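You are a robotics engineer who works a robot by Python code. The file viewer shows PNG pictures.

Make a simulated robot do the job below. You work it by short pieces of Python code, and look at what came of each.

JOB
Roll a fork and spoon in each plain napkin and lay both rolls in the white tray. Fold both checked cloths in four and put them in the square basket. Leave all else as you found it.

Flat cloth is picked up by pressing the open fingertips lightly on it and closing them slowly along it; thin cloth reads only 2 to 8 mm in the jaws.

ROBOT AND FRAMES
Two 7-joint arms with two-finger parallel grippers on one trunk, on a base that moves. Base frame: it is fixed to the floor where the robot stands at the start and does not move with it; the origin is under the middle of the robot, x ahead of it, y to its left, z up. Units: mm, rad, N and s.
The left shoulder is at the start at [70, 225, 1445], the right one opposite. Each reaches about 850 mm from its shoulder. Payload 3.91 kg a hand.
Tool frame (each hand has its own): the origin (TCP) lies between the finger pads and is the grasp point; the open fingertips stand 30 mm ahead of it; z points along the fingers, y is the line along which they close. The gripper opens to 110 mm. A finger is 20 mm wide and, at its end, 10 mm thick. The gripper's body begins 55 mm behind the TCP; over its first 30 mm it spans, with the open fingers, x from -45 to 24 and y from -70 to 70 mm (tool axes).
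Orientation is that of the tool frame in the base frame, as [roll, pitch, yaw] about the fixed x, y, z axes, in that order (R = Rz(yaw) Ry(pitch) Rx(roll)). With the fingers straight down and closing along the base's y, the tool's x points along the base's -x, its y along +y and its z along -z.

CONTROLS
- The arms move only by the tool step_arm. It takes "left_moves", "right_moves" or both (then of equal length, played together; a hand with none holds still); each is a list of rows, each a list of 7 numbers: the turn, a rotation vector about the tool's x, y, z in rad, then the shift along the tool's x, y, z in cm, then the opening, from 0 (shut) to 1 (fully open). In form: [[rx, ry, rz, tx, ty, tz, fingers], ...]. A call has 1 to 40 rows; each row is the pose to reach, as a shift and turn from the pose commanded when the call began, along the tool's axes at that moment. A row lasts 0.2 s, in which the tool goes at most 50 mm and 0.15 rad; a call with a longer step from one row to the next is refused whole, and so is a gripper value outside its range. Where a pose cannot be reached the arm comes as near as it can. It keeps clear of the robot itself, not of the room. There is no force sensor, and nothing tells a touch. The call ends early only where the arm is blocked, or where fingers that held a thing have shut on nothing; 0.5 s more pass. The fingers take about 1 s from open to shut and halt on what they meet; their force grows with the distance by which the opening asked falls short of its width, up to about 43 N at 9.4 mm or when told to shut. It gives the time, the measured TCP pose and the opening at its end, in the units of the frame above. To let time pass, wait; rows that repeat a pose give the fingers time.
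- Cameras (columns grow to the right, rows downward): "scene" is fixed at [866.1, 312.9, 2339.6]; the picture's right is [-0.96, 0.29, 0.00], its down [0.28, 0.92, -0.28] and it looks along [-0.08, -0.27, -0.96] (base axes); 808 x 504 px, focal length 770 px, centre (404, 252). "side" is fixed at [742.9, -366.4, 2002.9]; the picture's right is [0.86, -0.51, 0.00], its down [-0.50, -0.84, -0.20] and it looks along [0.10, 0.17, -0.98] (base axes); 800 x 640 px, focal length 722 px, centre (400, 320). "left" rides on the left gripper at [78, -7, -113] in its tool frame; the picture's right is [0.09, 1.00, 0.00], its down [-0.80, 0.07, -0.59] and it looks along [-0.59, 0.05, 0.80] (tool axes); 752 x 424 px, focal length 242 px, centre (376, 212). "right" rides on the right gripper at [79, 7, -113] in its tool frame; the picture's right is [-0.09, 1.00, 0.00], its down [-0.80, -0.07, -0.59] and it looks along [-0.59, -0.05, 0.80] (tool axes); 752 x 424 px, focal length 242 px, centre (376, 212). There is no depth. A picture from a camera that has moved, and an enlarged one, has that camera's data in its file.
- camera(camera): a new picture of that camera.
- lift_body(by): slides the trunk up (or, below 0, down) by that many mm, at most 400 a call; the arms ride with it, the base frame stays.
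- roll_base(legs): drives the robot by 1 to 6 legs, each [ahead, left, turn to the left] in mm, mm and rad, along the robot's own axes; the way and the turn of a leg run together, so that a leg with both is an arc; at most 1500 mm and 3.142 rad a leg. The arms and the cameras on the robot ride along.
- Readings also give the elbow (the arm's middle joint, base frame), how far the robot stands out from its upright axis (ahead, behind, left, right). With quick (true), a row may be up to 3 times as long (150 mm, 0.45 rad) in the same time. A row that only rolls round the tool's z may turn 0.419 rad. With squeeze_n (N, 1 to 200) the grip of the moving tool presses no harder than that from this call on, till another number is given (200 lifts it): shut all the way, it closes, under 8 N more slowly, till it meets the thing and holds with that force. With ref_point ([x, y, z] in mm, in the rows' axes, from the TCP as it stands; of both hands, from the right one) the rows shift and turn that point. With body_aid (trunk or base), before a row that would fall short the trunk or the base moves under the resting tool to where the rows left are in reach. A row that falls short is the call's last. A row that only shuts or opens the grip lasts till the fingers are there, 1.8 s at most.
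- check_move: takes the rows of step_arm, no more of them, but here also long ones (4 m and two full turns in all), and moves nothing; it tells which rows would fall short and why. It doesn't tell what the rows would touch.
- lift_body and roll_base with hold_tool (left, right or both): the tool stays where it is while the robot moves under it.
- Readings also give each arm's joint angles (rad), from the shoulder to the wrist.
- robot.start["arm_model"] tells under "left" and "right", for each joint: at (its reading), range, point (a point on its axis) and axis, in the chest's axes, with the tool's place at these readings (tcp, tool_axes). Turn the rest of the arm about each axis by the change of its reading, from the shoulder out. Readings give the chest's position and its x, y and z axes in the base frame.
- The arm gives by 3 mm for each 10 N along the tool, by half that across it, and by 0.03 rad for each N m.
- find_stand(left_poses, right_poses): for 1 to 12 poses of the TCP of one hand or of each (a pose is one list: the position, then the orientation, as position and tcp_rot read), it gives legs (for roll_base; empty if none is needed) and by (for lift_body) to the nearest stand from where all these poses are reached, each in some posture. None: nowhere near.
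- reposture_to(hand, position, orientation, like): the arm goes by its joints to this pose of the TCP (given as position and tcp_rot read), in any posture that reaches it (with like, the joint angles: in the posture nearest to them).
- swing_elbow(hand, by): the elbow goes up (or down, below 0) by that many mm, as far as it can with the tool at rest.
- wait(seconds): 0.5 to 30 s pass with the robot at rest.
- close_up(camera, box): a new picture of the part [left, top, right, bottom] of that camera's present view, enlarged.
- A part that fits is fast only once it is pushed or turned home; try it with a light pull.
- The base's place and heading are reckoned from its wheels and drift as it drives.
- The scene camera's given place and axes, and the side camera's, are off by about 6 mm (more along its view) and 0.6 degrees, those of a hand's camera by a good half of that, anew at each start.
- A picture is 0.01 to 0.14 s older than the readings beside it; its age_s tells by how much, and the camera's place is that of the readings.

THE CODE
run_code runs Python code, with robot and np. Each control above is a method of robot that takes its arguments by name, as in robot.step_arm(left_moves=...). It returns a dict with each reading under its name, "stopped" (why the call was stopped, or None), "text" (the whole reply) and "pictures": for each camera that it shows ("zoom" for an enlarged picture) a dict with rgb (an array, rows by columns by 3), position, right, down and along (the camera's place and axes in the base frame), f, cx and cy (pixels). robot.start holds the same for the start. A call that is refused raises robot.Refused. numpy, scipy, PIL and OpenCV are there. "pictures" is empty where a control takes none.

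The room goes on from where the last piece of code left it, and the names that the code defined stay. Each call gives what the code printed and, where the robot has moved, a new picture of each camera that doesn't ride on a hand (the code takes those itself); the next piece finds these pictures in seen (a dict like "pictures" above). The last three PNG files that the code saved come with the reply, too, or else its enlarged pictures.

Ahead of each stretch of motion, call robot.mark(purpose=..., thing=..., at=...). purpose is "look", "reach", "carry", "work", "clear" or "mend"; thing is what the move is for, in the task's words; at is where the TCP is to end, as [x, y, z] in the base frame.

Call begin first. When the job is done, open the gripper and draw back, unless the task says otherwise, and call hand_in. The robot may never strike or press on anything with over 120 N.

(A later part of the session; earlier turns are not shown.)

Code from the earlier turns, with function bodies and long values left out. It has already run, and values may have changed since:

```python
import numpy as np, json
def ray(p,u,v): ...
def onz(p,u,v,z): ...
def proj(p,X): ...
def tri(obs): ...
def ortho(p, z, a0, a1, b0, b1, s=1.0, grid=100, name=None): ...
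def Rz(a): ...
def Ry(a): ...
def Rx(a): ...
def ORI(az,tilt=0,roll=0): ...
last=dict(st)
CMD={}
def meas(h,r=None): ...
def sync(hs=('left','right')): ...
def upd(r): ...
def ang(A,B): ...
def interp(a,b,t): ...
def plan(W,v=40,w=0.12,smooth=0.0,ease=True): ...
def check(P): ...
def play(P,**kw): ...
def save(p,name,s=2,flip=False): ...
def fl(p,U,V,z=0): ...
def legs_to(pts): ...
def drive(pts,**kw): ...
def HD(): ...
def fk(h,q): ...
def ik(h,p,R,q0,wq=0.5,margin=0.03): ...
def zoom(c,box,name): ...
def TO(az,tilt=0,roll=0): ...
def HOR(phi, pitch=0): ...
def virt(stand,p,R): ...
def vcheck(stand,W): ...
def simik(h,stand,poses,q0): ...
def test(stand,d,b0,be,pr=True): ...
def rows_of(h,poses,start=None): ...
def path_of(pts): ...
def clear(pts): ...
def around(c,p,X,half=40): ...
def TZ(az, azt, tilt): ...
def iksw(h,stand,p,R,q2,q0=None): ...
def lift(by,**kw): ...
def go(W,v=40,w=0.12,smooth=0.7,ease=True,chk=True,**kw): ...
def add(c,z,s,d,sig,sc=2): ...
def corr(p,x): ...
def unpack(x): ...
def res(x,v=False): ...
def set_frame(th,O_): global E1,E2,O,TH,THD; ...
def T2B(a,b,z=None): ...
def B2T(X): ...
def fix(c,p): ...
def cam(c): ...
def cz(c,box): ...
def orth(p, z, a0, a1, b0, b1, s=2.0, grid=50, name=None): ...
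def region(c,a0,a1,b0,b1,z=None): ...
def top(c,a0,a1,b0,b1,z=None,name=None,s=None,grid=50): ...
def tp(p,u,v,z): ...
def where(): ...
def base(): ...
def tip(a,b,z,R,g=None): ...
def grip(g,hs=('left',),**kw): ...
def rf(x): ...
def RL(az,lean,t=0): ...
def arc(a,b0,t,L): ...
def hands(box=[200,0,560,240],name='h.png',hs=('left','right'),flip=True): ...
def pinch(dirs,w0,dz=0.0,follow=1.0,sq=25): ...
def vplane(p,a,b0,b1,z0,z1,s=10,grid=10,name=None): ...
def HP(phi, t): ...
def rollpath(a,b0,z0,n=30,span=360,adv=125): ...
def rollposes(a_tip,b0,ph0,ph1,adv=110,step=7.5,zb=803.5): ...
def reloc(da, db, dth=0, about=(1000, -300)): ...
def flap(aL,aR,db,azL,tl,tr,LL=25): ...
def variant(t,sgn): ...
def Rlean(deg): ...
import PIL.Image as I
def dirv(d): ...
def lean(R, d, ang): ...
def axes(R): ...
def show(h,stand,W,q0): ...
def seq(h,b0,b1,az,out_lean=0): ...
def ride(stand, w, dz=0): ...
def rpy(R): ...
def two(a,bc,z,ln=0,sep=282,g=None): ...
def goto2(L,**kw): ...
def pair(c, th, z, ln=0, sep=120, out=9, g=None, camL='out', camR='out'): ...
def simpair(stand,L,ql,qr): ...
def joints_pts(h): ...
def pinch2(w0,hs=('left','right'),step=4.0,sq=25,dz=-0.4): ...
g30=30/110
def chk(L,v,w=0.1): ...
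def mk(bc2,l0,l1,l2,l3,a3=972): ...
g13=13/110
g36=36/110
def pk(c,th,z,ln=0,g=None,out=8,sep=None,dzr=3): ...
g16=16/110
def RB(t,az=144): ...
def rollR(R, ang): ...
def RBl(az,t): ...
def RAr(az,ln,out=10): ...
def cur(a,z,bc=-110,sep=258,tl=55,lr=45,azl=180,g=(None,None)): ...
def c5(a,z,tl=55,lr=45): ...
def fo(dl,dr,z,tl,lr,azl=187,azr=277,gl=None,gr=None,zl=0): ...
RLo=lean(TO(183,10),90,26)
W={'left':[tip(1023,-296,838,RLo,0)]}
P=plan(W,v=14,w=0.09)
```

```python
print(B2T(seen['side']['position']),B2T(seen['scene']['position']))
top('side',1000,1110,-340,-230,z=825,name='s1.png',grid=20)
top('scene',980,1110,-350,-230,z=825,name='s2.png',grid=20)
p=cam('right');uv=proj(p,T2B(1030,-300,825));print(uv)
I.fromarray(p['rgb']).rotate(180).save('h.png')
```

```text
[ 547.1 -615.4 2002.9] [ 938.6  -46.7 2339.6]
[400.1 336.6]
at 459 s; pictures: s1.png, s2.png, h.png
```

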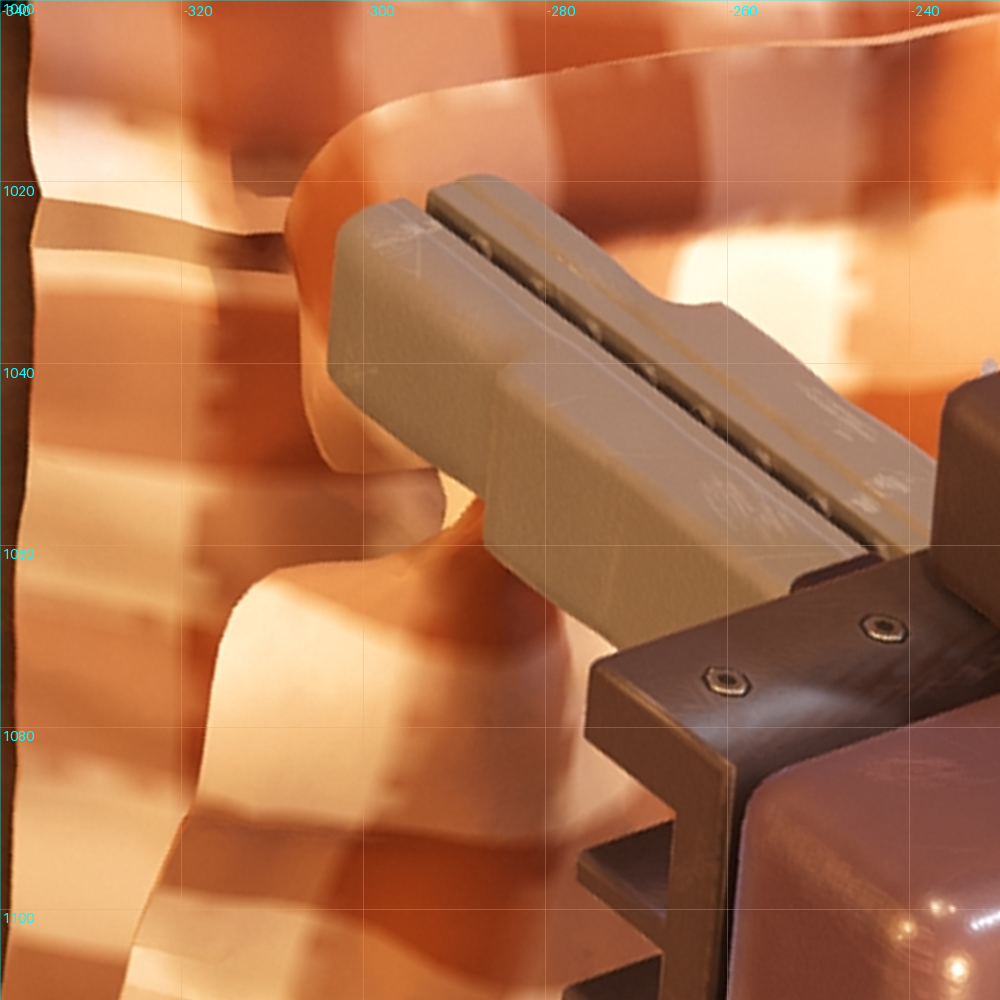

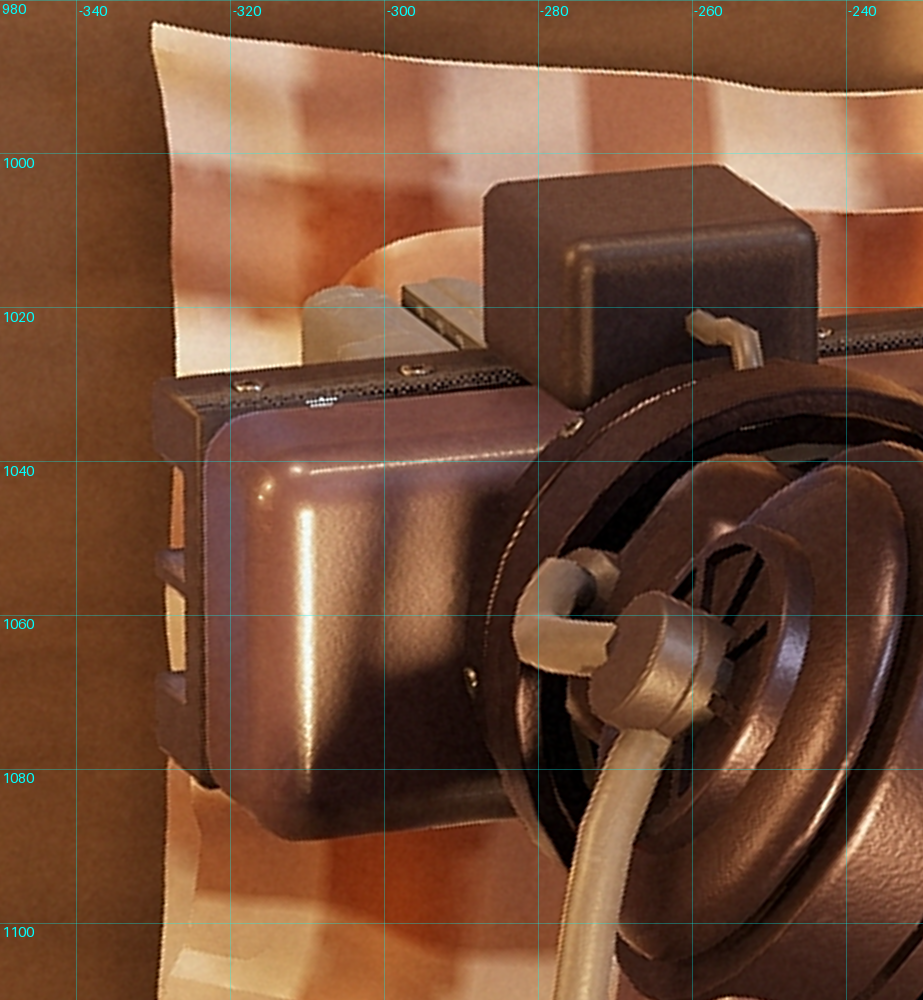

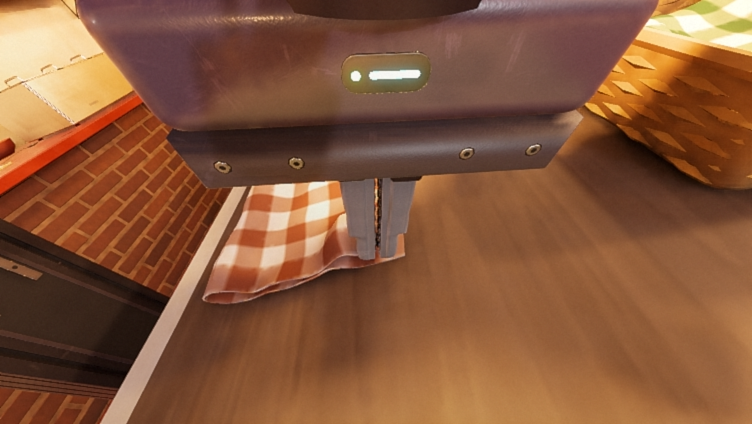

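```python
W={'left':[tip(1017,-300,836,RLo,0),tip(1015,-301,837,RLo,g16),tip(1012,-298,850,RLo,g30)]}
robot.mark(purpose='clear',thing='orange checked cloth',at=W['left'][-1][0].tolist())
go({'left':W['left'][:1]},v=8,w=0.09)
grip(g16,('left',))
go({'left':W['left'][2:]},v=10,w=0.09)
where()
ps=hands([230,20,520,220],'h.png',hs=('left',))
top('side',940,1200,-380,30,z=806,name='s1.png')
```

```text
left TCP [1015.  -286.4  875.8] tip [1009.9 -299.5  849.3] err [-2.2 -1.6 -0.6] w 30.0 q [0.26, 0.3, -0.92, 1.32, 0.39, -1.47, 0.48] elb [1316.7 -412.3 1159. ]
right TCP [1003.5  -35.2  839.7] tip [1011.9  -39.   811.1] err [-4.1 -1.1 -2.9] w 1.8 q [0.89, -0.11, -0.82, 0.05, -1.1, -0.62, -0.22] elb [1165.5   65.  1261. ]
t 462.2 base [1469.1 -112.6 -179.9] chest z 1437.1 None
at 462 s; pictures: scene, side, h.png, s1.png
```

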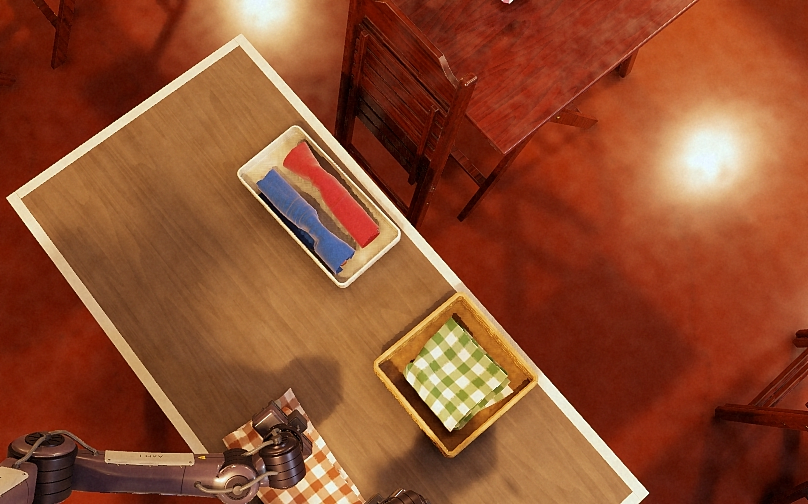

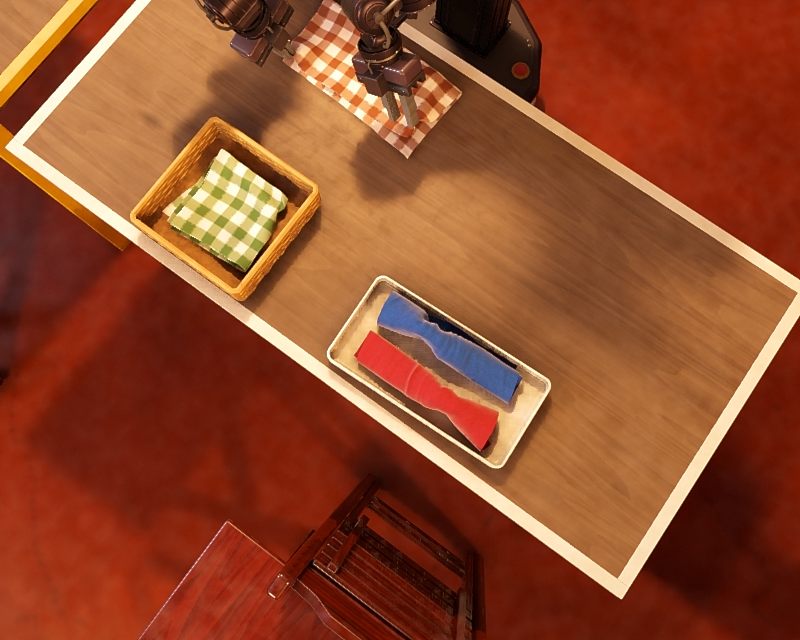

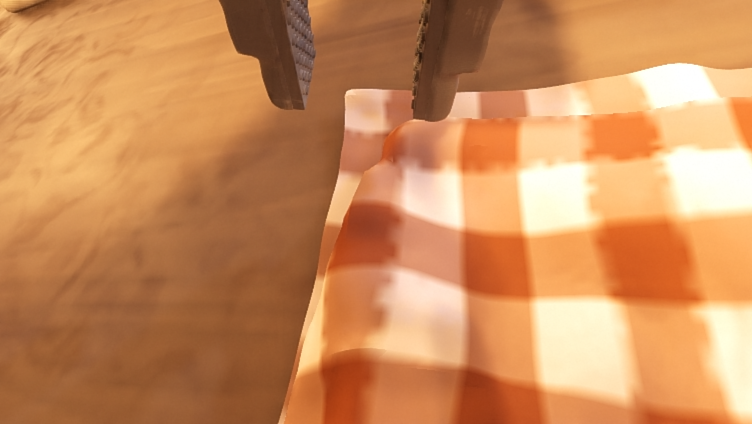

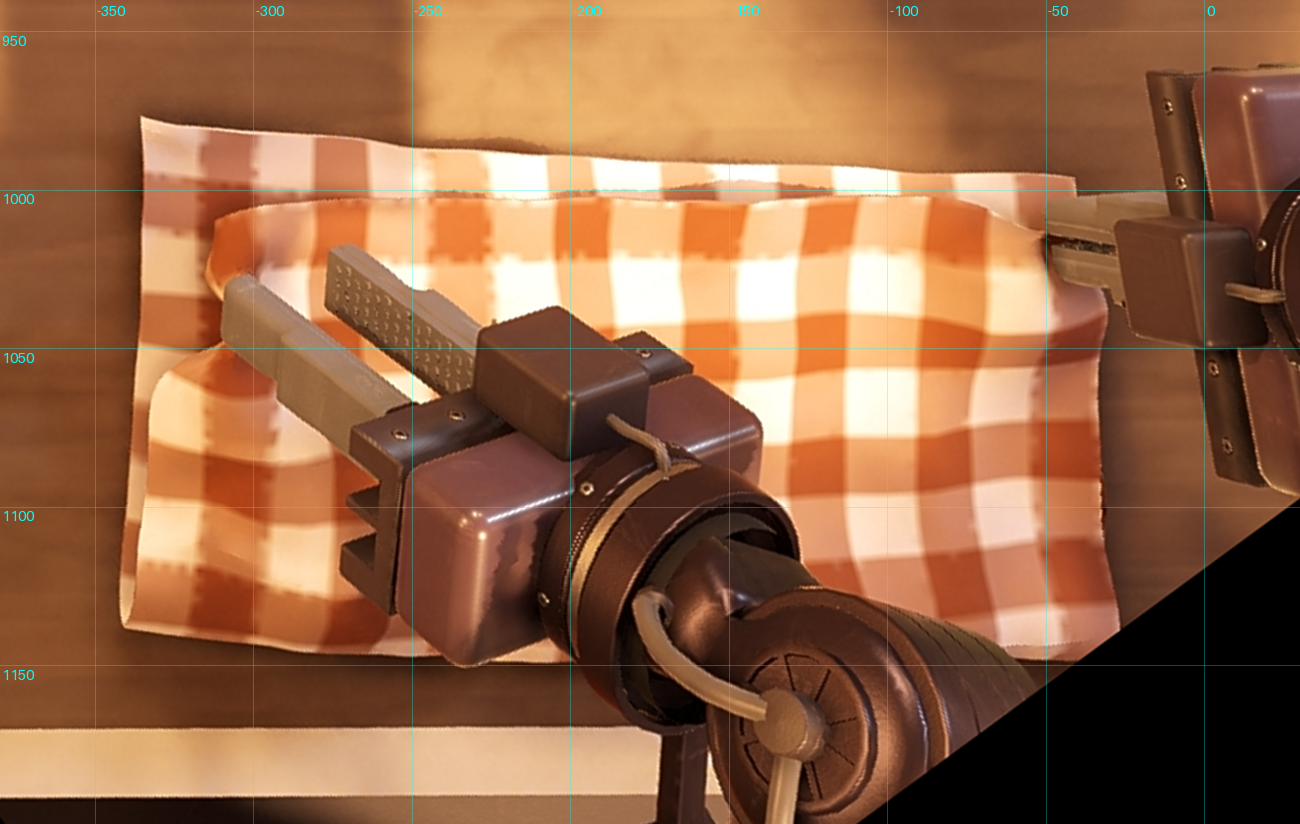

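```python
Rr0=CMD['right'][1]
W={'right':[tip(1014,-36,826,RAr(272,-12,8),g16),tip(1018,-36,862,RAr(268,-6,8),g30)]}
P=plan(W,v=[10,22],w=0.09)
print(check(P)['text'])
robot.mark(purpose='clear',thing='orange checked cloth',at=W['right'][-1][0].tolist())
grip(g13,('right',))
go(W,v=[10,22],w=0.09)
where()
ps=hands([230,20,520,220],'h.png',hs=('right',))
top('side',940,1200,-380,30,z=806,name='s1.png')
```

```text
4 rows: every row is in reach
every row is in reach
left TCP [1015.  -286.1  875.9] tip [1009.9 -299.2  849.4] err [-2.2 -1.3 -0.5] w 30.0 q [0.26, 0.3, -0.92, 1.32, 0.39, -1.47, 0.48] elb [1316.7 -412.3 1159. ]
right TCP [1014.7  -31.8  891.2] tip [1017.8  -36.   861.7] err [-0.3 -0.1 -0.3] w 30.2 q [0.72, 0.31, -1.07, 1.04, -1.26, -0.57, 0.44] elb [1205.8  188.3 1224. ]
t 465.1 base [1469.2 -112.6 -179.9] chest z 1436.1 None
at 465 s; pictures: scene, side, h.png, s1.png
```

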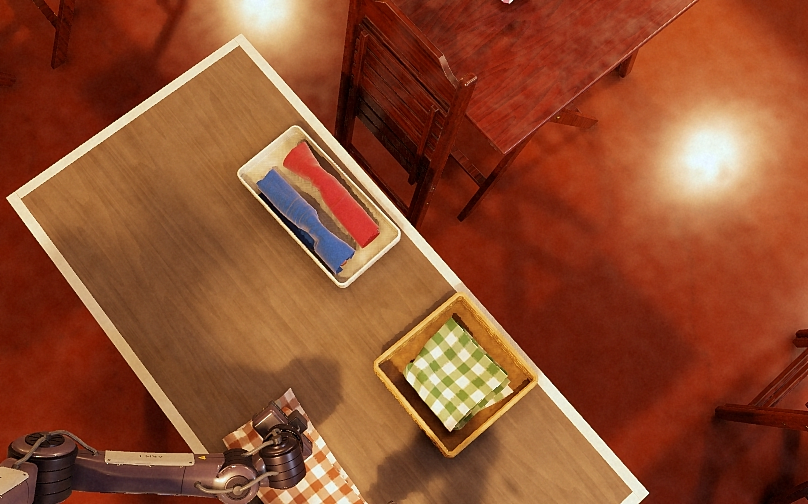

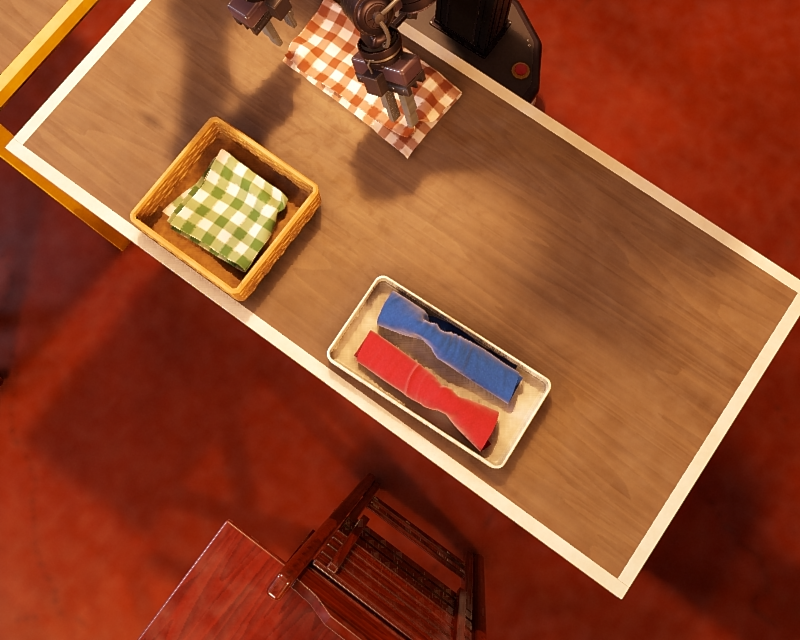

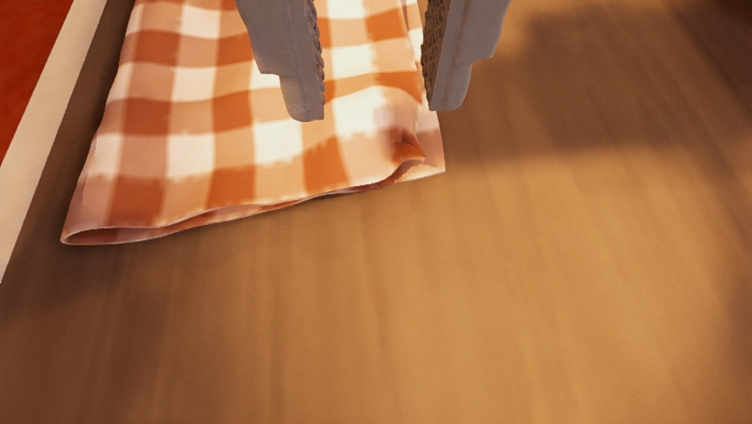

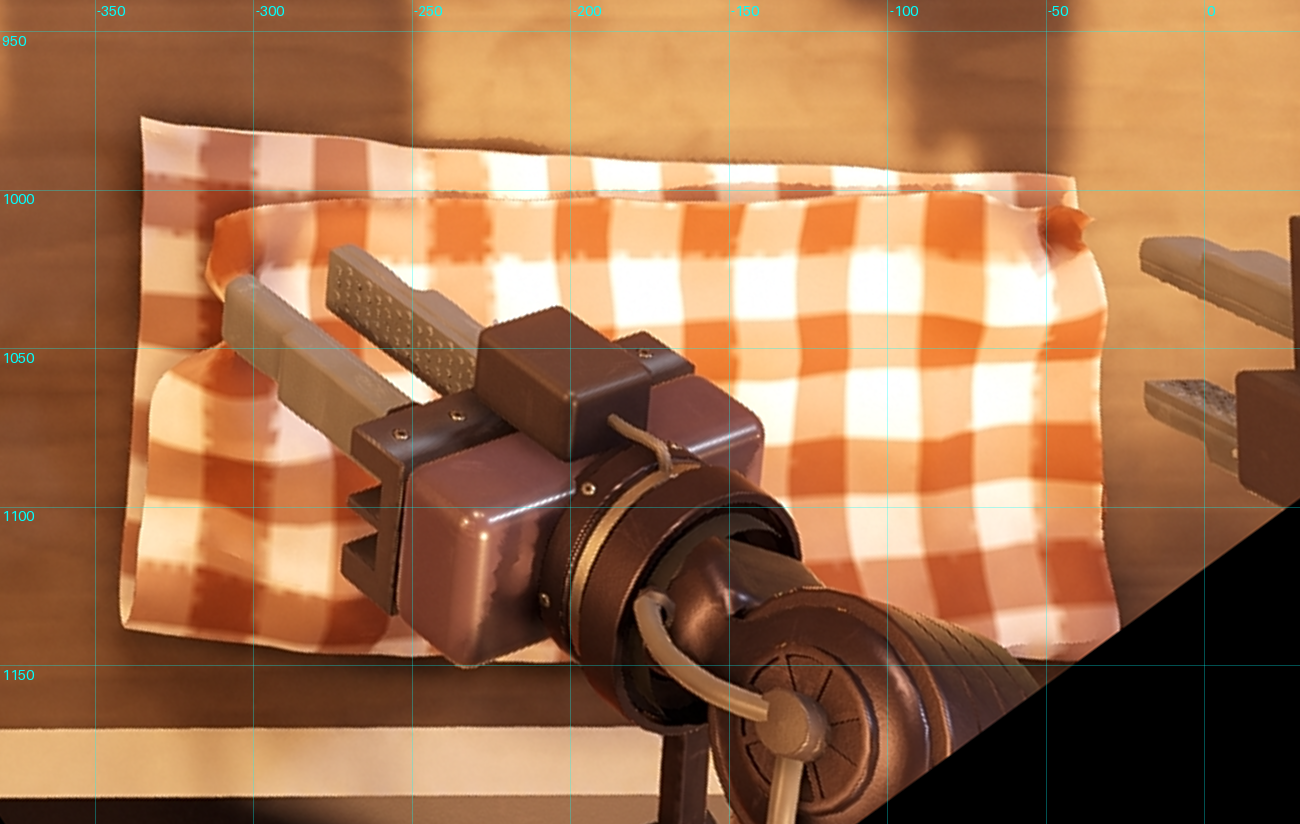

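```python
top('side',970,1090,-350,-250,z=806,name='s1.png',grid=20)
p=cam('left');uv=proj(p,T2B(1030,-310,806));print(uv)
z=cz('left',[int(uv[0]-55),int(uv[1]-35),int(uv[0]+55),int(uv[1]+35)])
I.fromarray(z['rgb']).rotate(180).save('h.png')
orth(z,806,970,1090,-350,-250,8,20,'s2.png');
```

```text
[372.8 116.1]
at 465 s; pictures: s1.png, h.png, s2.png
```

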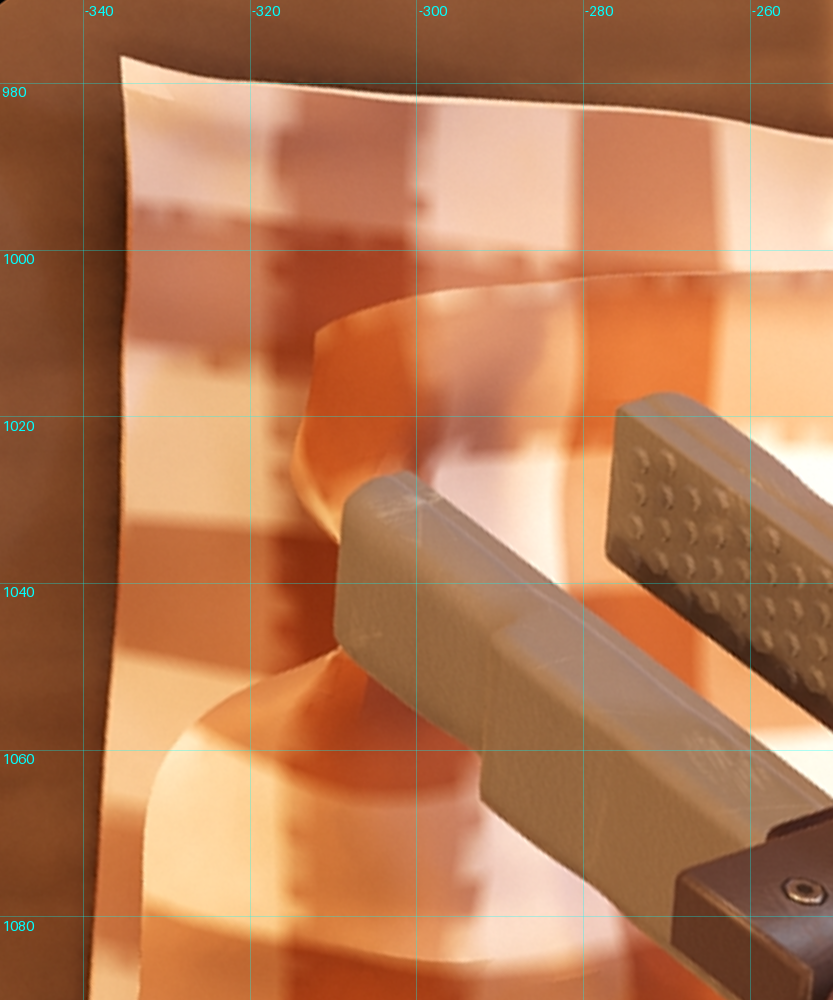

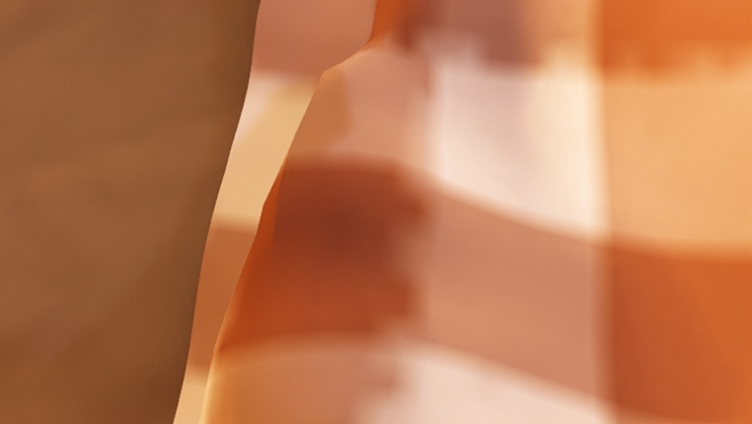

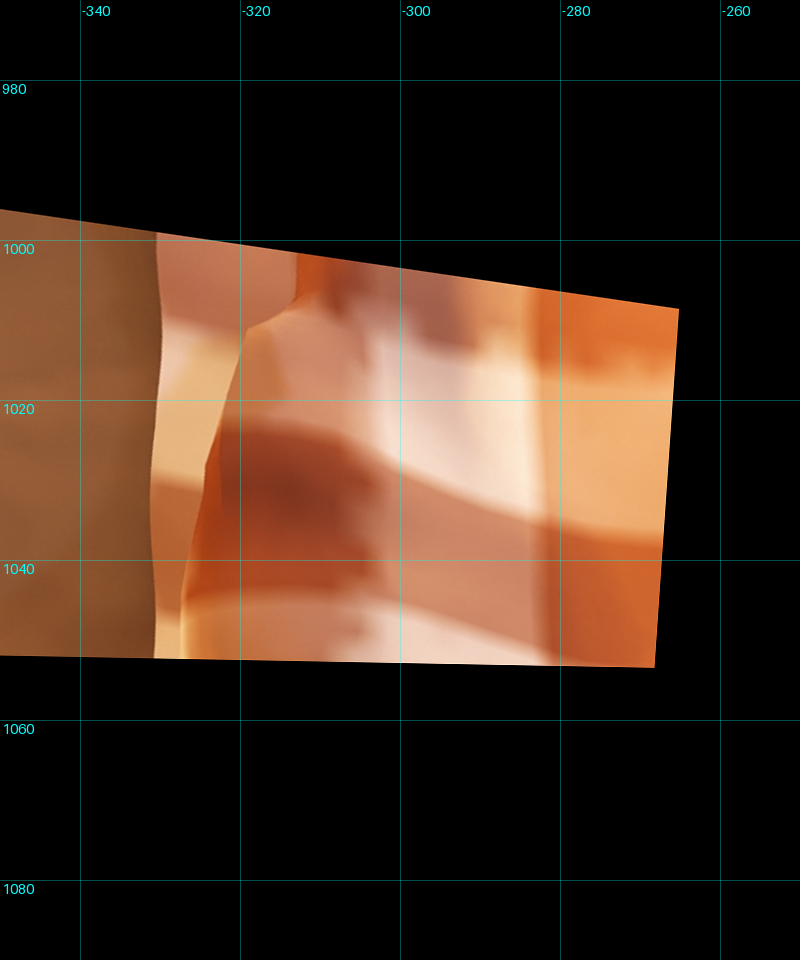

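```python
ql=last['left_joint angles'];qr=last['right_joint angles']
c=(1064,-187)
for stand in [(1469,-113,180,1380),(1469,-160,180,1380),(1440,-187,180,1420)]:
    print(stand)
    L=[pair((1050,-180),140,868,0,200,8),pair(c,180,850,0,121,8),pair(c,180,801,0,121,8),pair(c,180,960,0,121,8),pair(c,135,965,0,121,8),pair(c,90,970,0,121,8),pair(c,90,1022,0,121,8)]
    simpair(stand,L,ql,qr)
    print(vcheck(stand,{'left':[x[0][:2] for x in L[:3]],'right':[x[1][:2] for x in L[:3]]}))
print(robot.start['arm_model']['left'])
```

```text
(1469, -113, 180, 1380)
L [-0.4, 0.02, -0.18, 1.99, -0.17, -1.47, -0.36] 0.1 [1502.0, -339.0, 1097.0]  R [1.0, 0.03, -1.26, 0.75, -1.35, -0.45, -0.3] 0.0 [1146.0, 102.0, 1224.0]
L [-0.21, 0.22, -0.66, 1.86, 0.36, -1.45, 0.32] 0.0 [1447.0, -390.0, 1088.0]  R [1.05, -0.37, -1.41, 0.26, -1.29, -0.37, -1.02] 0.2 [1164.0, -13.0, 1248.0]
L [-0.22, 0.16, -0.61, 1.71, 0.32, -1.31, 0.32] 0.0 [1453.0, -373.0, 1086.0]  R [0.88, -0.37, -0.76, 0.15, -0.88, -0.94, -1.65] 0.2 [1182.0, -9.0, 1217.0]
L [-0.12, 0.29, -0.69, 2.14, 0.29, -1.77, 0.45] 0.0 [1420.0, -411.0, 1090.0]  R [0.85, -0.37, -0.24, 0.53, -1.44, -1.56, -1.27] 29.7 [1181.0, -0.0, 1212.0]
L [-0.28, 0.01, -0.27, 2.16, 0.03, -1.78, -0.55] 0.0 [1466.0, -335.0, 1086.0]  R [0.22, -0.37, -0.21, 1.49, -0.56, -1.91, -1.51] 0.1 [1322.0, 0.0, 1114.0]
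L [-0.09, -0.21, -0.03, 1.99, -0.2, -1.92, -1.37] 0.0 [1409.0, -275.0, 1086.0]  R [0.01, -0.23, -0.38, 1.8, -0.29, -1.85, -0.91] 0.0 [1382.0, 37.0, 1090.0]
L [-0.07, -0.13, -0.12, 2.09, -0.0, -1.98, -1.46] 19.4 [1403.0, -295.0, 1083.0]  R [0.08, -0.19, -0.49, 1.89, -0.01, -1.98, -1.06] 3.1 [1361.0, 47.0, 1090.0]
right hand would fall short: row 2, 3 (row 2: the arm would meet the robot's body; short by 8.0 mm and 0.07 rad; the last pose is in reach with the trunk moved by -250.0 mm; with body_aid the robot looks for a place from which the rows are in reach)
(1469, -160, 180, 1380)
L [-0.33, 0.09, -0.37, 1.95, -0.09, -1.48, -0.23] 0.1 [1482.0, -405.0, 1091.0]  R [0.97, 0.17, -1.23, 0.88, -1.37, -0.45, -0.31] 0.0 [1152.0, 97.0, 1218.0]
L [-0.09, 0.19, -0.81, 1.78, 0.4, -1.48, 0.43] 0.0 [1417.0, -428.0, 1083.0]  R [1.03, -0.11, -1.44, 0.64, -1.34, -0.37, -0.89] 0.0 [1147.0, 13.0, 1231.0]
L [-0.12, 0.14, -0.76, 1.63, 0.35, -1.33, 0.42] 0.0 [1425.0, -412.0, 1082.0]  R [0.98, -0.27, -1.47, 0.28, -1.2, -0.32, -1.1] 0.1 [1166.0, -34.0, 1224.0]
L [0.01, 0.25, -0.85, 2.06, 0.32, -1.8, 0.56] 0.0 [1385.0, -445.0, 1087.0]  R [1.35, 0.01, -1.68, 1.06, -1.44, -0.02, -0.52] 0.0 [1111.0, 50.0, 1312.0]
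L [-0.2, 0.05, -0.44, 2.11, 0.05, -1.78, -0.4] 0.0 [1445.0, -392.0, 1083.0]  R [1.25, 0.3, -1.52, 1.4, -1.43, -0.16, 0.28] 0.0 [1125.0, 135.0, 1288.0]
L [-0.08, -0.19, -0.16, 1.96, -0.2, -1.9, -1.23] 0.0 [1406.0, -323.0, 1086.0]  R [1.13, 0.48, -1.43, 1.74, -1.43, -0.34, 1.18] 0.0 [1152.0, 186.0, 1265.0]
L [-0.04, -0.13, -0.25, 2.05, -0.0, -1.98, -1.32] 15.0 [1394.0, -340.0, 1083.0]  R [1.33, 0.49, -1.51, 1.83, -1.44, -0.18, 1.31] 0.0 [1137.0, 190.0, 1316.0]
every row is in reach
(1440, -187, 180, 1420)
L [-0.31, 0.2, -0.52, 1.86, -0.16, -1.35, 0.02] 0.0 [1447.0, -461.0, 1133.0]  R [0.88, 0.27, -1.27, 0.99, -1.29, -0.45, -0.33] 0.0 [1143.0, 101.0, 1238.0]
L [-0.09, 0.18, -0.92, 1.67, 0.38, -1.37, 0.55] 0.0 [1389.0, -450.0, 1123.0]  R [0.94, 0.01, -1.49, 0.8, -1.27, -0.39, -0.87] 0.0 [1129.0, 22.0, 1246.0]
L [-0.11, 0.12, -0.87, 1.5, 0.33, -1.23, 0.56] 0.0 [1393.0, -433.0, 1121.0]  R [0.89, -0.12, -1.54, 0.51, -1.13, -0.33, -1.03] 0.0 [1143.0, -16.0, 1236.0]
L [0.01, 0.27, -0.98, 1.98, 0.33, -1.69, 0.68] 0.0 [1360.0, -475.0, 1127.0]  R [1.2, 0.13, -1.59, 1.19, -1.44, -0.19, -0.52] 0.0 [1095.0, 59.0, 1311.0]
L [-0.26, 0.11, -0.53, 2.06, -0.03, -1.65, -0.22] 0.0 [1434.0, -434.0, 1127.0]  R [1.08, 0.4, -1.45, 1.49, -1.42, -0.3, 0.24] 0.0 [1122.0, 137.0, 1289.0]
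L [-0.18, -0.17, -0.21, 1.93, -0.34, -1.77, -1.06] 0.0 [1407.0, -355.0, 1127.0]  R [0.94, 0.57, -1.36, 1.8, -1.4, -0.48, 1.09] 0.0 [1159.0, 185.0, 1269.0]
L [-0.15, -0.22, -0.22, 2.03, -0.33, -1.93, -1.07] 0.0 [1398.0, -340.0, 1129.0]  R [1.14, 0.6, -1.44, 1.91, -1.44, -0.33, 1.25] 0.0 [1137.0, 191.0, 1314.0]
every row is in reach
{'at': [-0.05637, -0.01588, 0.29932, 1.61862, -0.14713, -1.5584, -0.15219], 'range': [[-1.15192, 2.96706], [-0.40143, 2.56563], [-2.56563, 2.56563], [0.03491, 2.51327], [-1.46608, 1.46608], [-2.00713, 2.00713], [-3.00197, 3.00197]], 'point': [[66.0, 154.0, 0.5], [66.0, 224.0, 0.5], [61.1, 222.6, -89.3], [69.0, 225.3, -300.1], [341.1, 309.4, -322.4], [415.2, 320.8, -323.0], [415.5, 320.8, -378.0]], 'axis': [[0.0, -1.0, -0.0007], [0.9986, 0.0, -0.0536], [0.0536, 0.0153, 0.9984], [0.2952, -0.9554, -0.0012], [0.0079, 0.0011, 1.0], [0.1519, -0.9884, -0.0001], [-0.0043, -0.0007, 1.0]], 'slides': [False, False, False, False, False, False, False], 'tcp': [416.0, 320.9, -513.0], 'tool_axes': [[-1.0, -0.0003, -0.0043], [-0.0003, 1.0, 0.0007], [0.0043, 0.0007, -1.0]]}
at 465 s; pictures: scene, side
```

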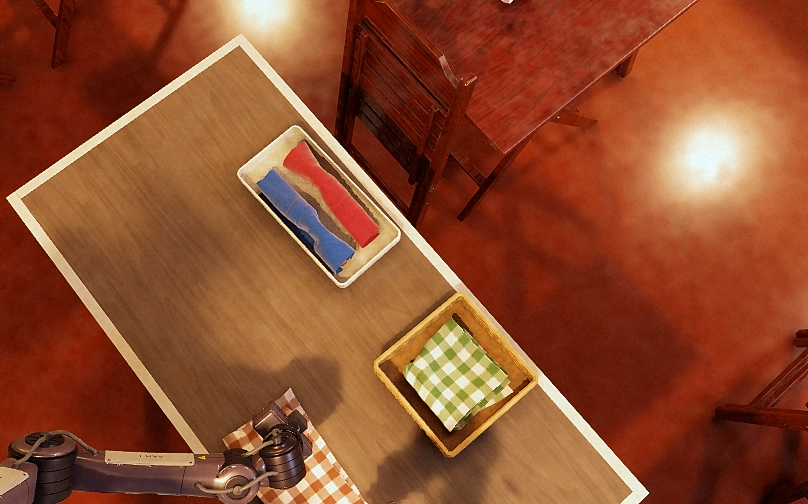

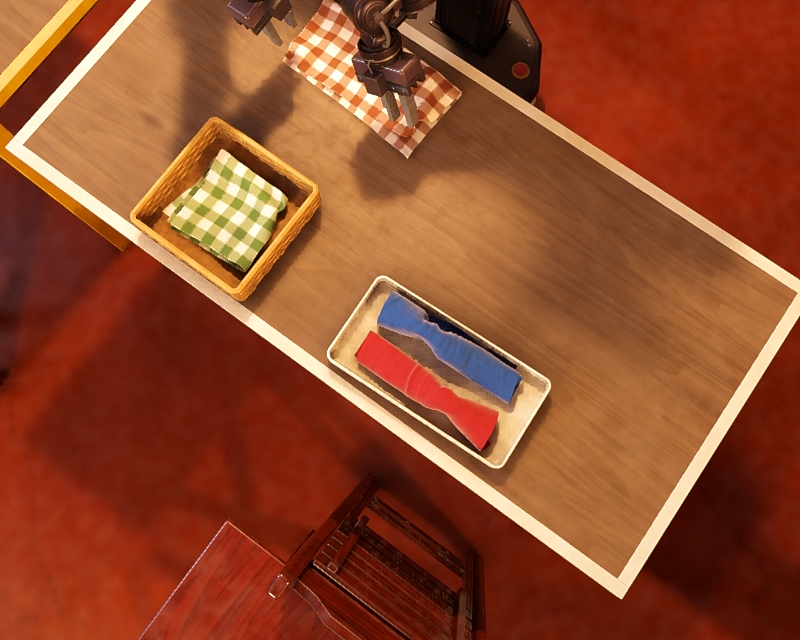

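```python
c=(1064,-187)
def dense(stand,L,n=3):
    out={'left':[],'right':[]}
    for i,h in enumerate(('left','right')):
        out[h].append(L[0][i][:2])
        for k in range(len(L)-1):
            for t in np.linspace(0,1,n+1)[1:]:
                A=(L[k][i][0],L[k][i][1],1);B=(L[k+1][i][0],L[k+1][i][1],1)
                out[h].append(interp(A,B,t)[:2])
    return out
for stand in [(1430,-187,180,1436),(1415,-180,180,1436),(1430,-205,180,1436)]:
    print(stand)
    L=[pair((1050,-190),140,868,0,190,8),pair(c,180,850,0,121,8),pair(c,180,801,0,121,8),pair(c,180,965,0,121,8),pair((1030,-180),135,985,0,121,8),pair((990,-175),90,1005,0,121,8),pair((940,-170),90,1022,0,121,8)]
    simpair(stand,L,ql,qr)
    print(vcheck(stand,dense(stand,L,4)))
```

```text
(1430, -187, 180, 1436)
L [-0.31, 0.23, -0.52, 1.83, -0.22, -1.3, 0.08] 0.0 [1437.0, -471.0, 1151.0]  R [0.85, 0.25, -1.3, 0.99, -1.24, -0.46, -0.32] 0.0 [1137.0, 94.0, 1247.0]
L [-0.11, 0.19, -0.93, 1.64, 0.36, -1.33, 0.58] 0.0 [1384.0, -451.0, 1139.0]  R [0.92, 0.01, -1.52, 0.79, -1.23, -0.38, -0.87] 0.0 [1124.0, 21.0, 1256.0]
L [-0.12, 0.13, -0.88, 1.46, 0.31, -1.18, 0.6] 0.0 [1385.0, -434.0, 1138.0]  R [0.87, -0.13, -1.58, 0.48, -1.09, -0.31, -1.03] 0.0 [1139.0, -21.0, 1246.0]
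L [-0.01, 0.29, -1.0, 1.98, 0.31, -1.66, 0.71] 0.0 [1356.0, -480.0, 1144.0]  R [1.15, 0.14, -1.57, 1.21, -1.44, -0.24, -0.52] 0.0 [1090.0, 62.0, 1315.0]
L [-0.19, 0.05, -0.51, 2.0, -0.06, -1.67, -0.22] 0.0 [1404.0, -418.0, 1139.0]  R [1.09, 0.38, -1.41, 1.4, -1.44, -0.29, 0.16] 0.0 [1109.0, 132.0, 1308.0]
L [0.04, -0.24, -0.16, 1.75, -0.37, -1.82, -1.04] 0.0 [1331.0, -337.0, 1147.0]  R [1.02, 0.53, -1.29, 1.61, -1.44, -0.39, 0.96] 0.0 [1133.0, 174.0, 1300.0]
L [0.22, -0.26, -0.12, 1.59, -0.34, -1.84, -1.06] 0.0 [1281.0, -331.0, 1159.0]  R [1.12, 0.47, -1.32, 1.43, -1.44, -0.31, 0.86] 0.0 [1113.0, 159.0, 1322.0]
left hand would fall short: row 17, 18, 19, 20, 21, 22, 23, 24, 25 (row 17: the arm would meet the robot's body; short by 12.0 mm and 0.14 rad; another posture of the arm reaches the last pose; with body_aid the robot looks for a place from which the rows are in reach)
(1415, -180, 180, 1436)
L [-0.35, 0.27, -0.52, 1.87, -0.23, -1.28, 0.11] 0.0 [1433.0, -475.0, 1157.0]  R [0.83, 0.26, -1.3, 1.06, -1.25, -0.49, -0.28] 0.0 [1128.0, 106.0, 1242.0]
L [-0.13, 0.23, -0.95, 1.68, 0.37, -1.32, 0.61] 0.0 [1376.0, -457.0, 1142.0]  R [0.9, 0.02, -1.52, 0.86, -1.24, -0.41, -0.82] 0.0 [1112.0, 33.0, 1252.0]
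L [-0.14, 0.17, -0.9, 1.5, 0.31, -1.18, 0.62] 0.0 [1378.0, -439.0, 1139.0]  R [0.85, -0.1, -1.57, 0.58, -1.1, -0.35, -0.98] 0.0 [1125.0, -3.0, 1241.0]
L [-0.03, 0.34, -1.02, 2.02, 0.31, -1.65, 0.75] 0.0 [1347.0, -487.0, 1147.0]  R [1.15, 0.14, -1.58, 1.26, -1.44, -0.25, -0.47] 0.0 [1076.0, 69.0, 1313.0]
L [-0.24, 0.09, -0.51, 2.05, -0.05, -1.66, -0.22] 0.0 [1403.0, -420.0, 1141.0]  R [1.08, 0.39, -1.42, 1.45, -1.44, -0.3, 0.21] 0.0 [1095.0, 141.0, 1305.0]
L [-0.01, -0.23, -0.17, 1.81, -0.35, -1.83, -1.07] 0.0 [1332.0, -334.0, 1145.0]  R [1.01, 0.53, -1.31, 1.66, -1.44, -0.4, 1.01] 0.0 [1119.0, 182.0, 1299.0]
L [0.17, -0.25, -0.13, 1.66, -0.32, -1.85, -1.09] 0.0 [1281.0, -326.0, 1154.0]  R [1.11, 0.48, -1.33, 1.49, -1.44, -0.32, 0.91] 0.0 [1100.0, 168.0, 1320.0]
left hand would fall short: row 17, 18, 19, 20, 21, 22, 23, 24, 25 (row 17: the arm would meet the robot's body; short by 9.0 mm and 0.105 rad; another posture of the arm reaches the last pose; with body_aid the robot looks for a place from which the rows are in reach)
(1430, -205, 180, 1436)
L [-0.27, 0.23, -0.59, 1.81, -0.17, -1.31, 0.1] 0.0 [1427.0, -487.0, 1148.0]  R [0.85, 0.3, -1.29, 1.02, -1.25, -0.45, -0.33] 0.0 [1141.0, 90.0, 1247.0]
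L [-0.08, 0.15, -0.97, 1.6, 0.39, -1.33, 0.6] 0.0 [1375.0, -459.0, 1138.0]  R [0.92, 0.07, -1.51, 0.85, -1.23, -0.39, -0.87] 0.0 [1124.0, 22.0, 1255.0]
L [-0.09, 0.09, -0.92, 1.42, 0.33, -1.19, 0.61] 0.0 [1377.0, -441.0, 1136.0]  R [0.87, -0.05, -1.56, 0.57, -1.1, -0.32, -1.02] 0.0 [1136.0, -15.0, 1243.0]
L [0.03, 0.25, -1.05, 1.94, 0.34, -1.67, 0.73] 0.0 [1344.0, -487.0, 1142.0]  R [1.15, 0.2, -1.57, 1.26, -1.44, -0.24, -0.53] 0.0 [1092.0, 61.0, 1315.0]
L [-0.16, 0.06, -0.56, 1.97, -0.04, -1.67, -0.18] 0.0 [1393.0, -435.0, 1137.0]  R [1.08, 0.43, -1.4, 1.43, -1.44, -0.29, 0.14] 0.0 [1114.0, 129.0, 1309.0]
L [0.06, -0.24, -0.21, 1.72, -0.36, -1.81, -1.0] 0.0 [1327.0, -354.0, 1148.0]  R [1.0, 0.58, -1.28, 1.63, -1.44, -0.39, 0.93] 0.0 [1140.0, 170.0, 1301.0]
L [0.23, -0.27, -0.16, 1.56, -0.34, -1.82, -1.02] 0.0 [1278.0, -346.0, 1161.0]  R [1.11, 0.52, -1.31, 1.45, -1.44, -0.3, 0.83] 0.0 [1119.0, 154.0, 1322.0]
left hand would fall short: row 17, 18, 19, 20, 21, 22, 23, 24, 25 (row 17: the arm would meet the robot's body; short by 8.0 mm and 0.087 rad; another posture of the arm reaches the last pose; with body_aid the robot looks for a place from which the rows are in reach)
at 465 s; pictures: scene, side
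```

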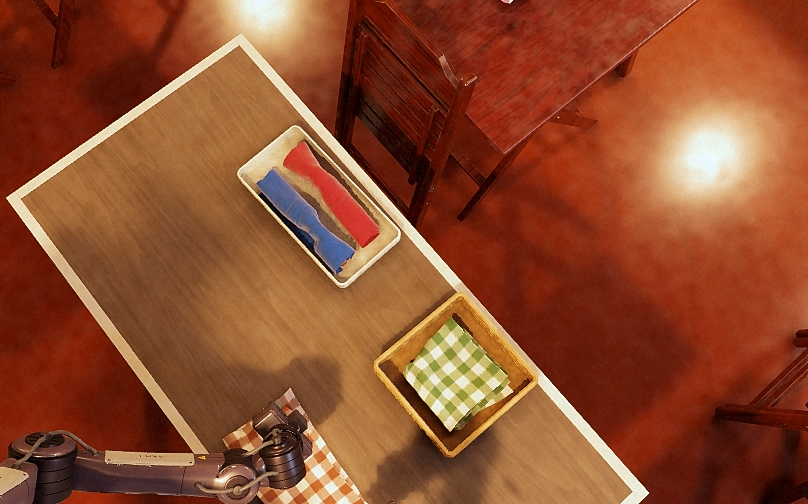

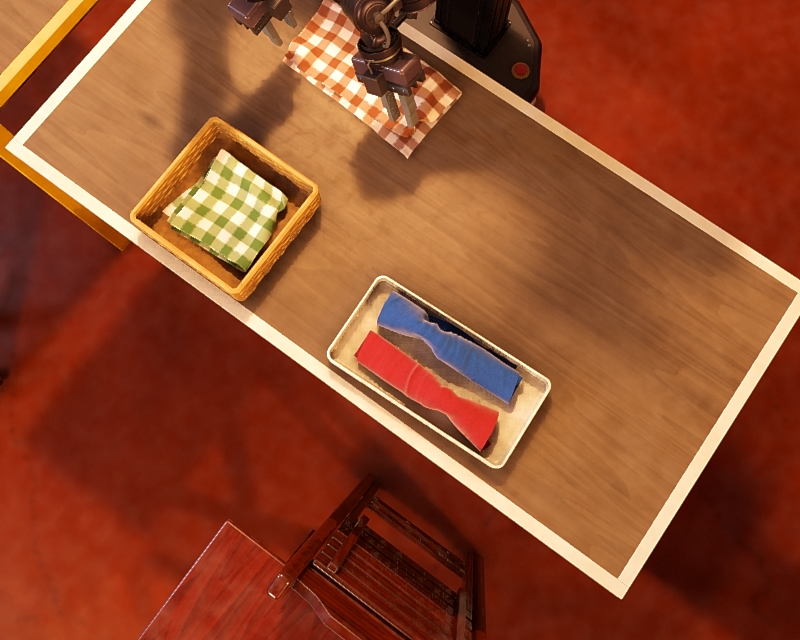

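```python
stand=(1430,-187,180,1436)
base_L=[pair((1050,-190),140,868,0,190,8),pair(c,180,850,0,121,8),pair(c,180,801,0,121,8),pair(c,180,965,0,121,8)]
var={'lean':[pair((1020,-185),135,985,6,121,8),pair((950,-180),90,1005,18,121,8),pair((880,-175),90,1022,22,121,8)],
'left':[pair((1030,-215),135,975,0,121,8),pair((990,-230),90,985,8,121,8),pair((900,-200),90,1022,20,121,8)],
'far':[pair((980,-200),140,975,0,121,8),pair((900,-200),90,1000,14,121,8),pair((860,-190),90,1022,22,121,8)],
'right':[pair((1030,-150),135,975,0,121,8),pair((970,-130),90,1000,14,121,8),pair((900,-150),90,1022,22,121,8)]}
for k,v in var.items():
    print(k,vcheck(stand,dense(stand,base_L+v,4)))
```

```text
lean every row is in reach
left every row is in reach
far every row is in reach
right every row is in reach
at 465 s; pictures: scene, side
```

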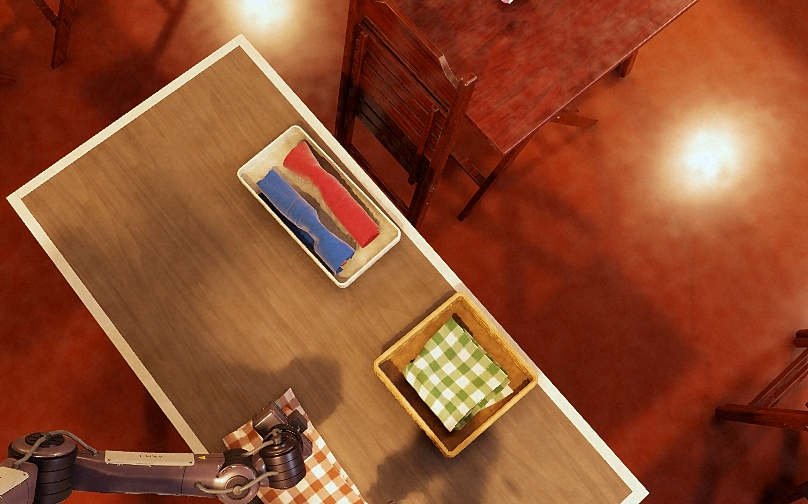

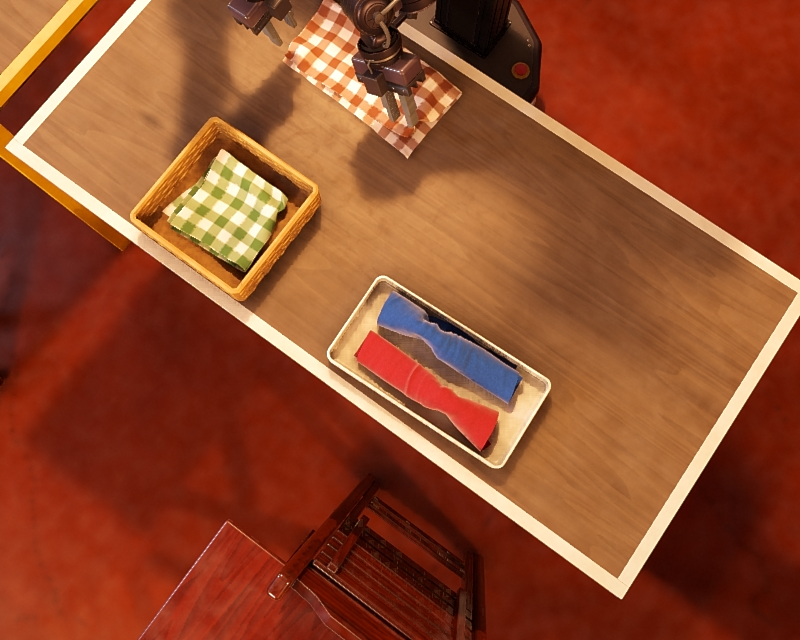

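```python
print(clear([(1430,-185,180)]))
tl,tr=pair(c,180,801,0,121,8)
robot.mark(purpose='reach',thing='orange checked cloth (centre line of the strip)',at=tr[0].tolist())
drive([(1430,-185,180)],hold_tool='left')
where()
L=[pair((1052,-190),146,864,0,170,8,g36),pair(c,180,846,0,121,8,g36)]
P,t=chk(L,[36,28],0.11);print(len(P['left']),t)
# hand-to-hand gap along the way
for i in range(len(P['left'])):
    pl,Rl_,_=P['left'][i];pr,Rr_,_=P['right'][i]
    print(np.round(B2T(pl+30*Rl_[:,2])),np.round(B2T(pr+30*Rr_[:,2])),round(np.linalg.norm((pl-110*Rl_[:,2])-(pr-110*Rr_[:,2]))))
```

```text
legNR 786; legFR 1068; legNL 405; D2foot 1674; chair3 1675; chair1 1012; yleg 522; [1430. -185. -180.]
None
legs [[39.19, 72.38, -0.0]]
base [1436.5 -186.1 -179.9] None
left TCP [1016.  -285.   875.7] tip [1010.8 -298.1  849.2] err [0. 0. 0.] w 30.0 q [0.3, 0.23, -1.13, 1.32, 0.47, -1.56, 0.59] elb [1268.9 -459.9 1156. ]
right TCP [ 975.7 -102.9  891.3] tip [ 978.8 -107.2  861.8] err [0. 0. 0.] w 30.2 q [0.72, 0.31, -1.07, 1.04, -1.26, -0.57, 0.44] elb [1167.   117.  1223.9]
t 467.9 base [1436.5 -186.1 -179.9] chest z 1436.1 None
16 every row is in reach
[1017. -295.  850.] [ 979. -109.  862.] 169
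[1028. -288.  851.] [ 979. -113.  862.] 171
[1040. -282.  853.] [ 980. -117.  862.] 175
[1051. -275.  854.] [ 980. -120.  863.] 179
[1063. -269.  855.] [ 980. -124.  863.] 184
[1075. -263.  857.] [ 981. -128.  863.] 189
[1087. -256.  859.] [ 981. -132.  863.] 194
[1099. -250.  860.] [ 981. -135.  864.] 199
[1111. -243.  862.] [ 981. -139.  864.] 204
[1121. -236.  863.] [ 982. -144.  863.] 205
[1123. -228.  860.] [ 986. -151.  860.] 196
[1123. -218.  857.] [ 990. -159.  857.] 185
[1123. -209.  854.] [ 994. -167.  854.] 175
[1124. -200.  851.] [ 998. -175.  851.] 167
[1124. -191.  847.] [1002. -183.  847.] 162
[1124. -187.  846.] [1004. -187.  846.] 160
at 468 s; pictures: scene, side
```

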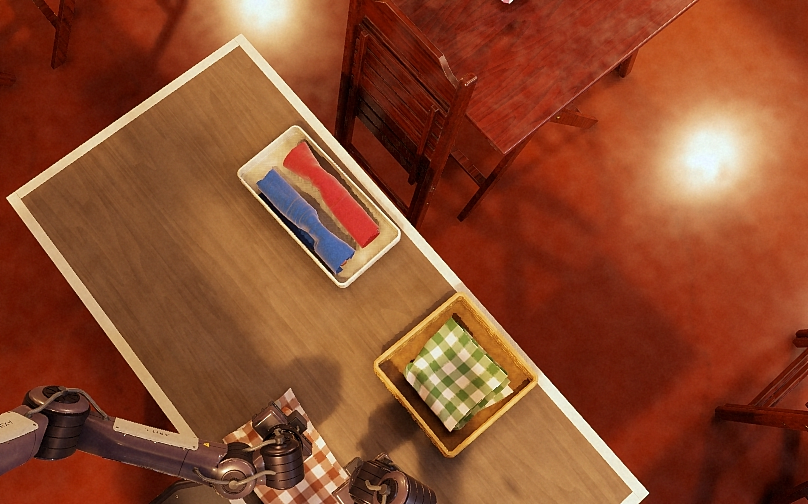

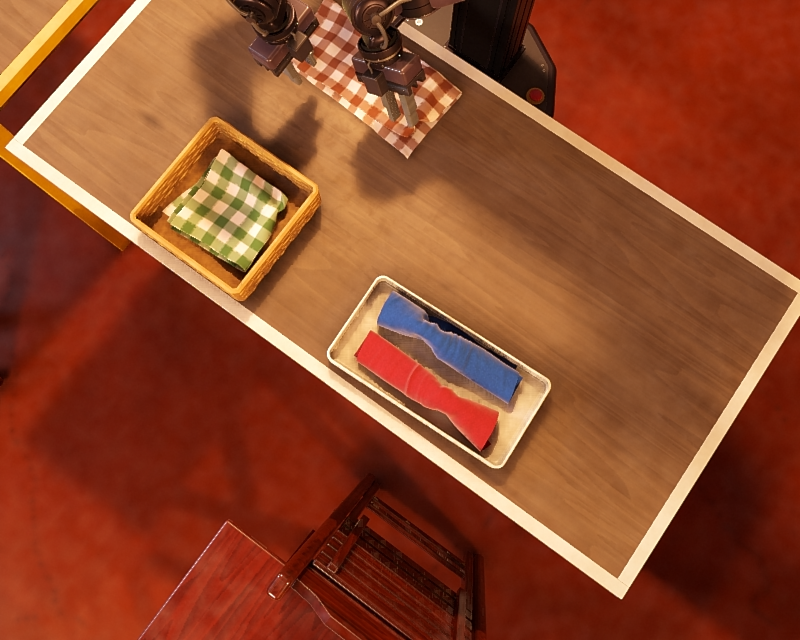

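```python
play(P)
where()
pl=cam('left');pr=cam('right')
zl=cz('left',[226,10,526,250]);zr=cz('right',[226,10,526,250])
A=orth(zl,803,1060,1180,-270,-100,5,10);B_=orth(zr,803,960,1080,-270,-100,5,10)
M=I.new('RGB',(A.width,A.height*2));M.paste(B_,(0,0));M.paste(A,(0,A.height));M.save('h.png')
top('side',940,1200,-380,30,z=804,name='s1.png')
```

```text
left TCP [1128.4 -187.1  875.9] tip [1124.3 -187.1  846.2] err [-0.2 -0.1  0.2] w 36.0 q [-0.13, 0.17, -0.92, 1.63, 0.45, -1.31, 0.49] elb [1390.4 -443.4 1139. ]
right TCP [ 999.3 -186.7  876. ] tip [1003.5 -186.7  846.3] err [-0.1  0.3  0.3] w 36.2 q [0.92, 0.0, -1.52, 0.78, -1.22, -0.38, -0.87] elb [1126.1   21.3 1256. ]
t 471.7 base [1436.4 -186.2 -179.9] chest z 1436.1 None
at 472 s; pictures: scene, side, h.png, s1.png
```

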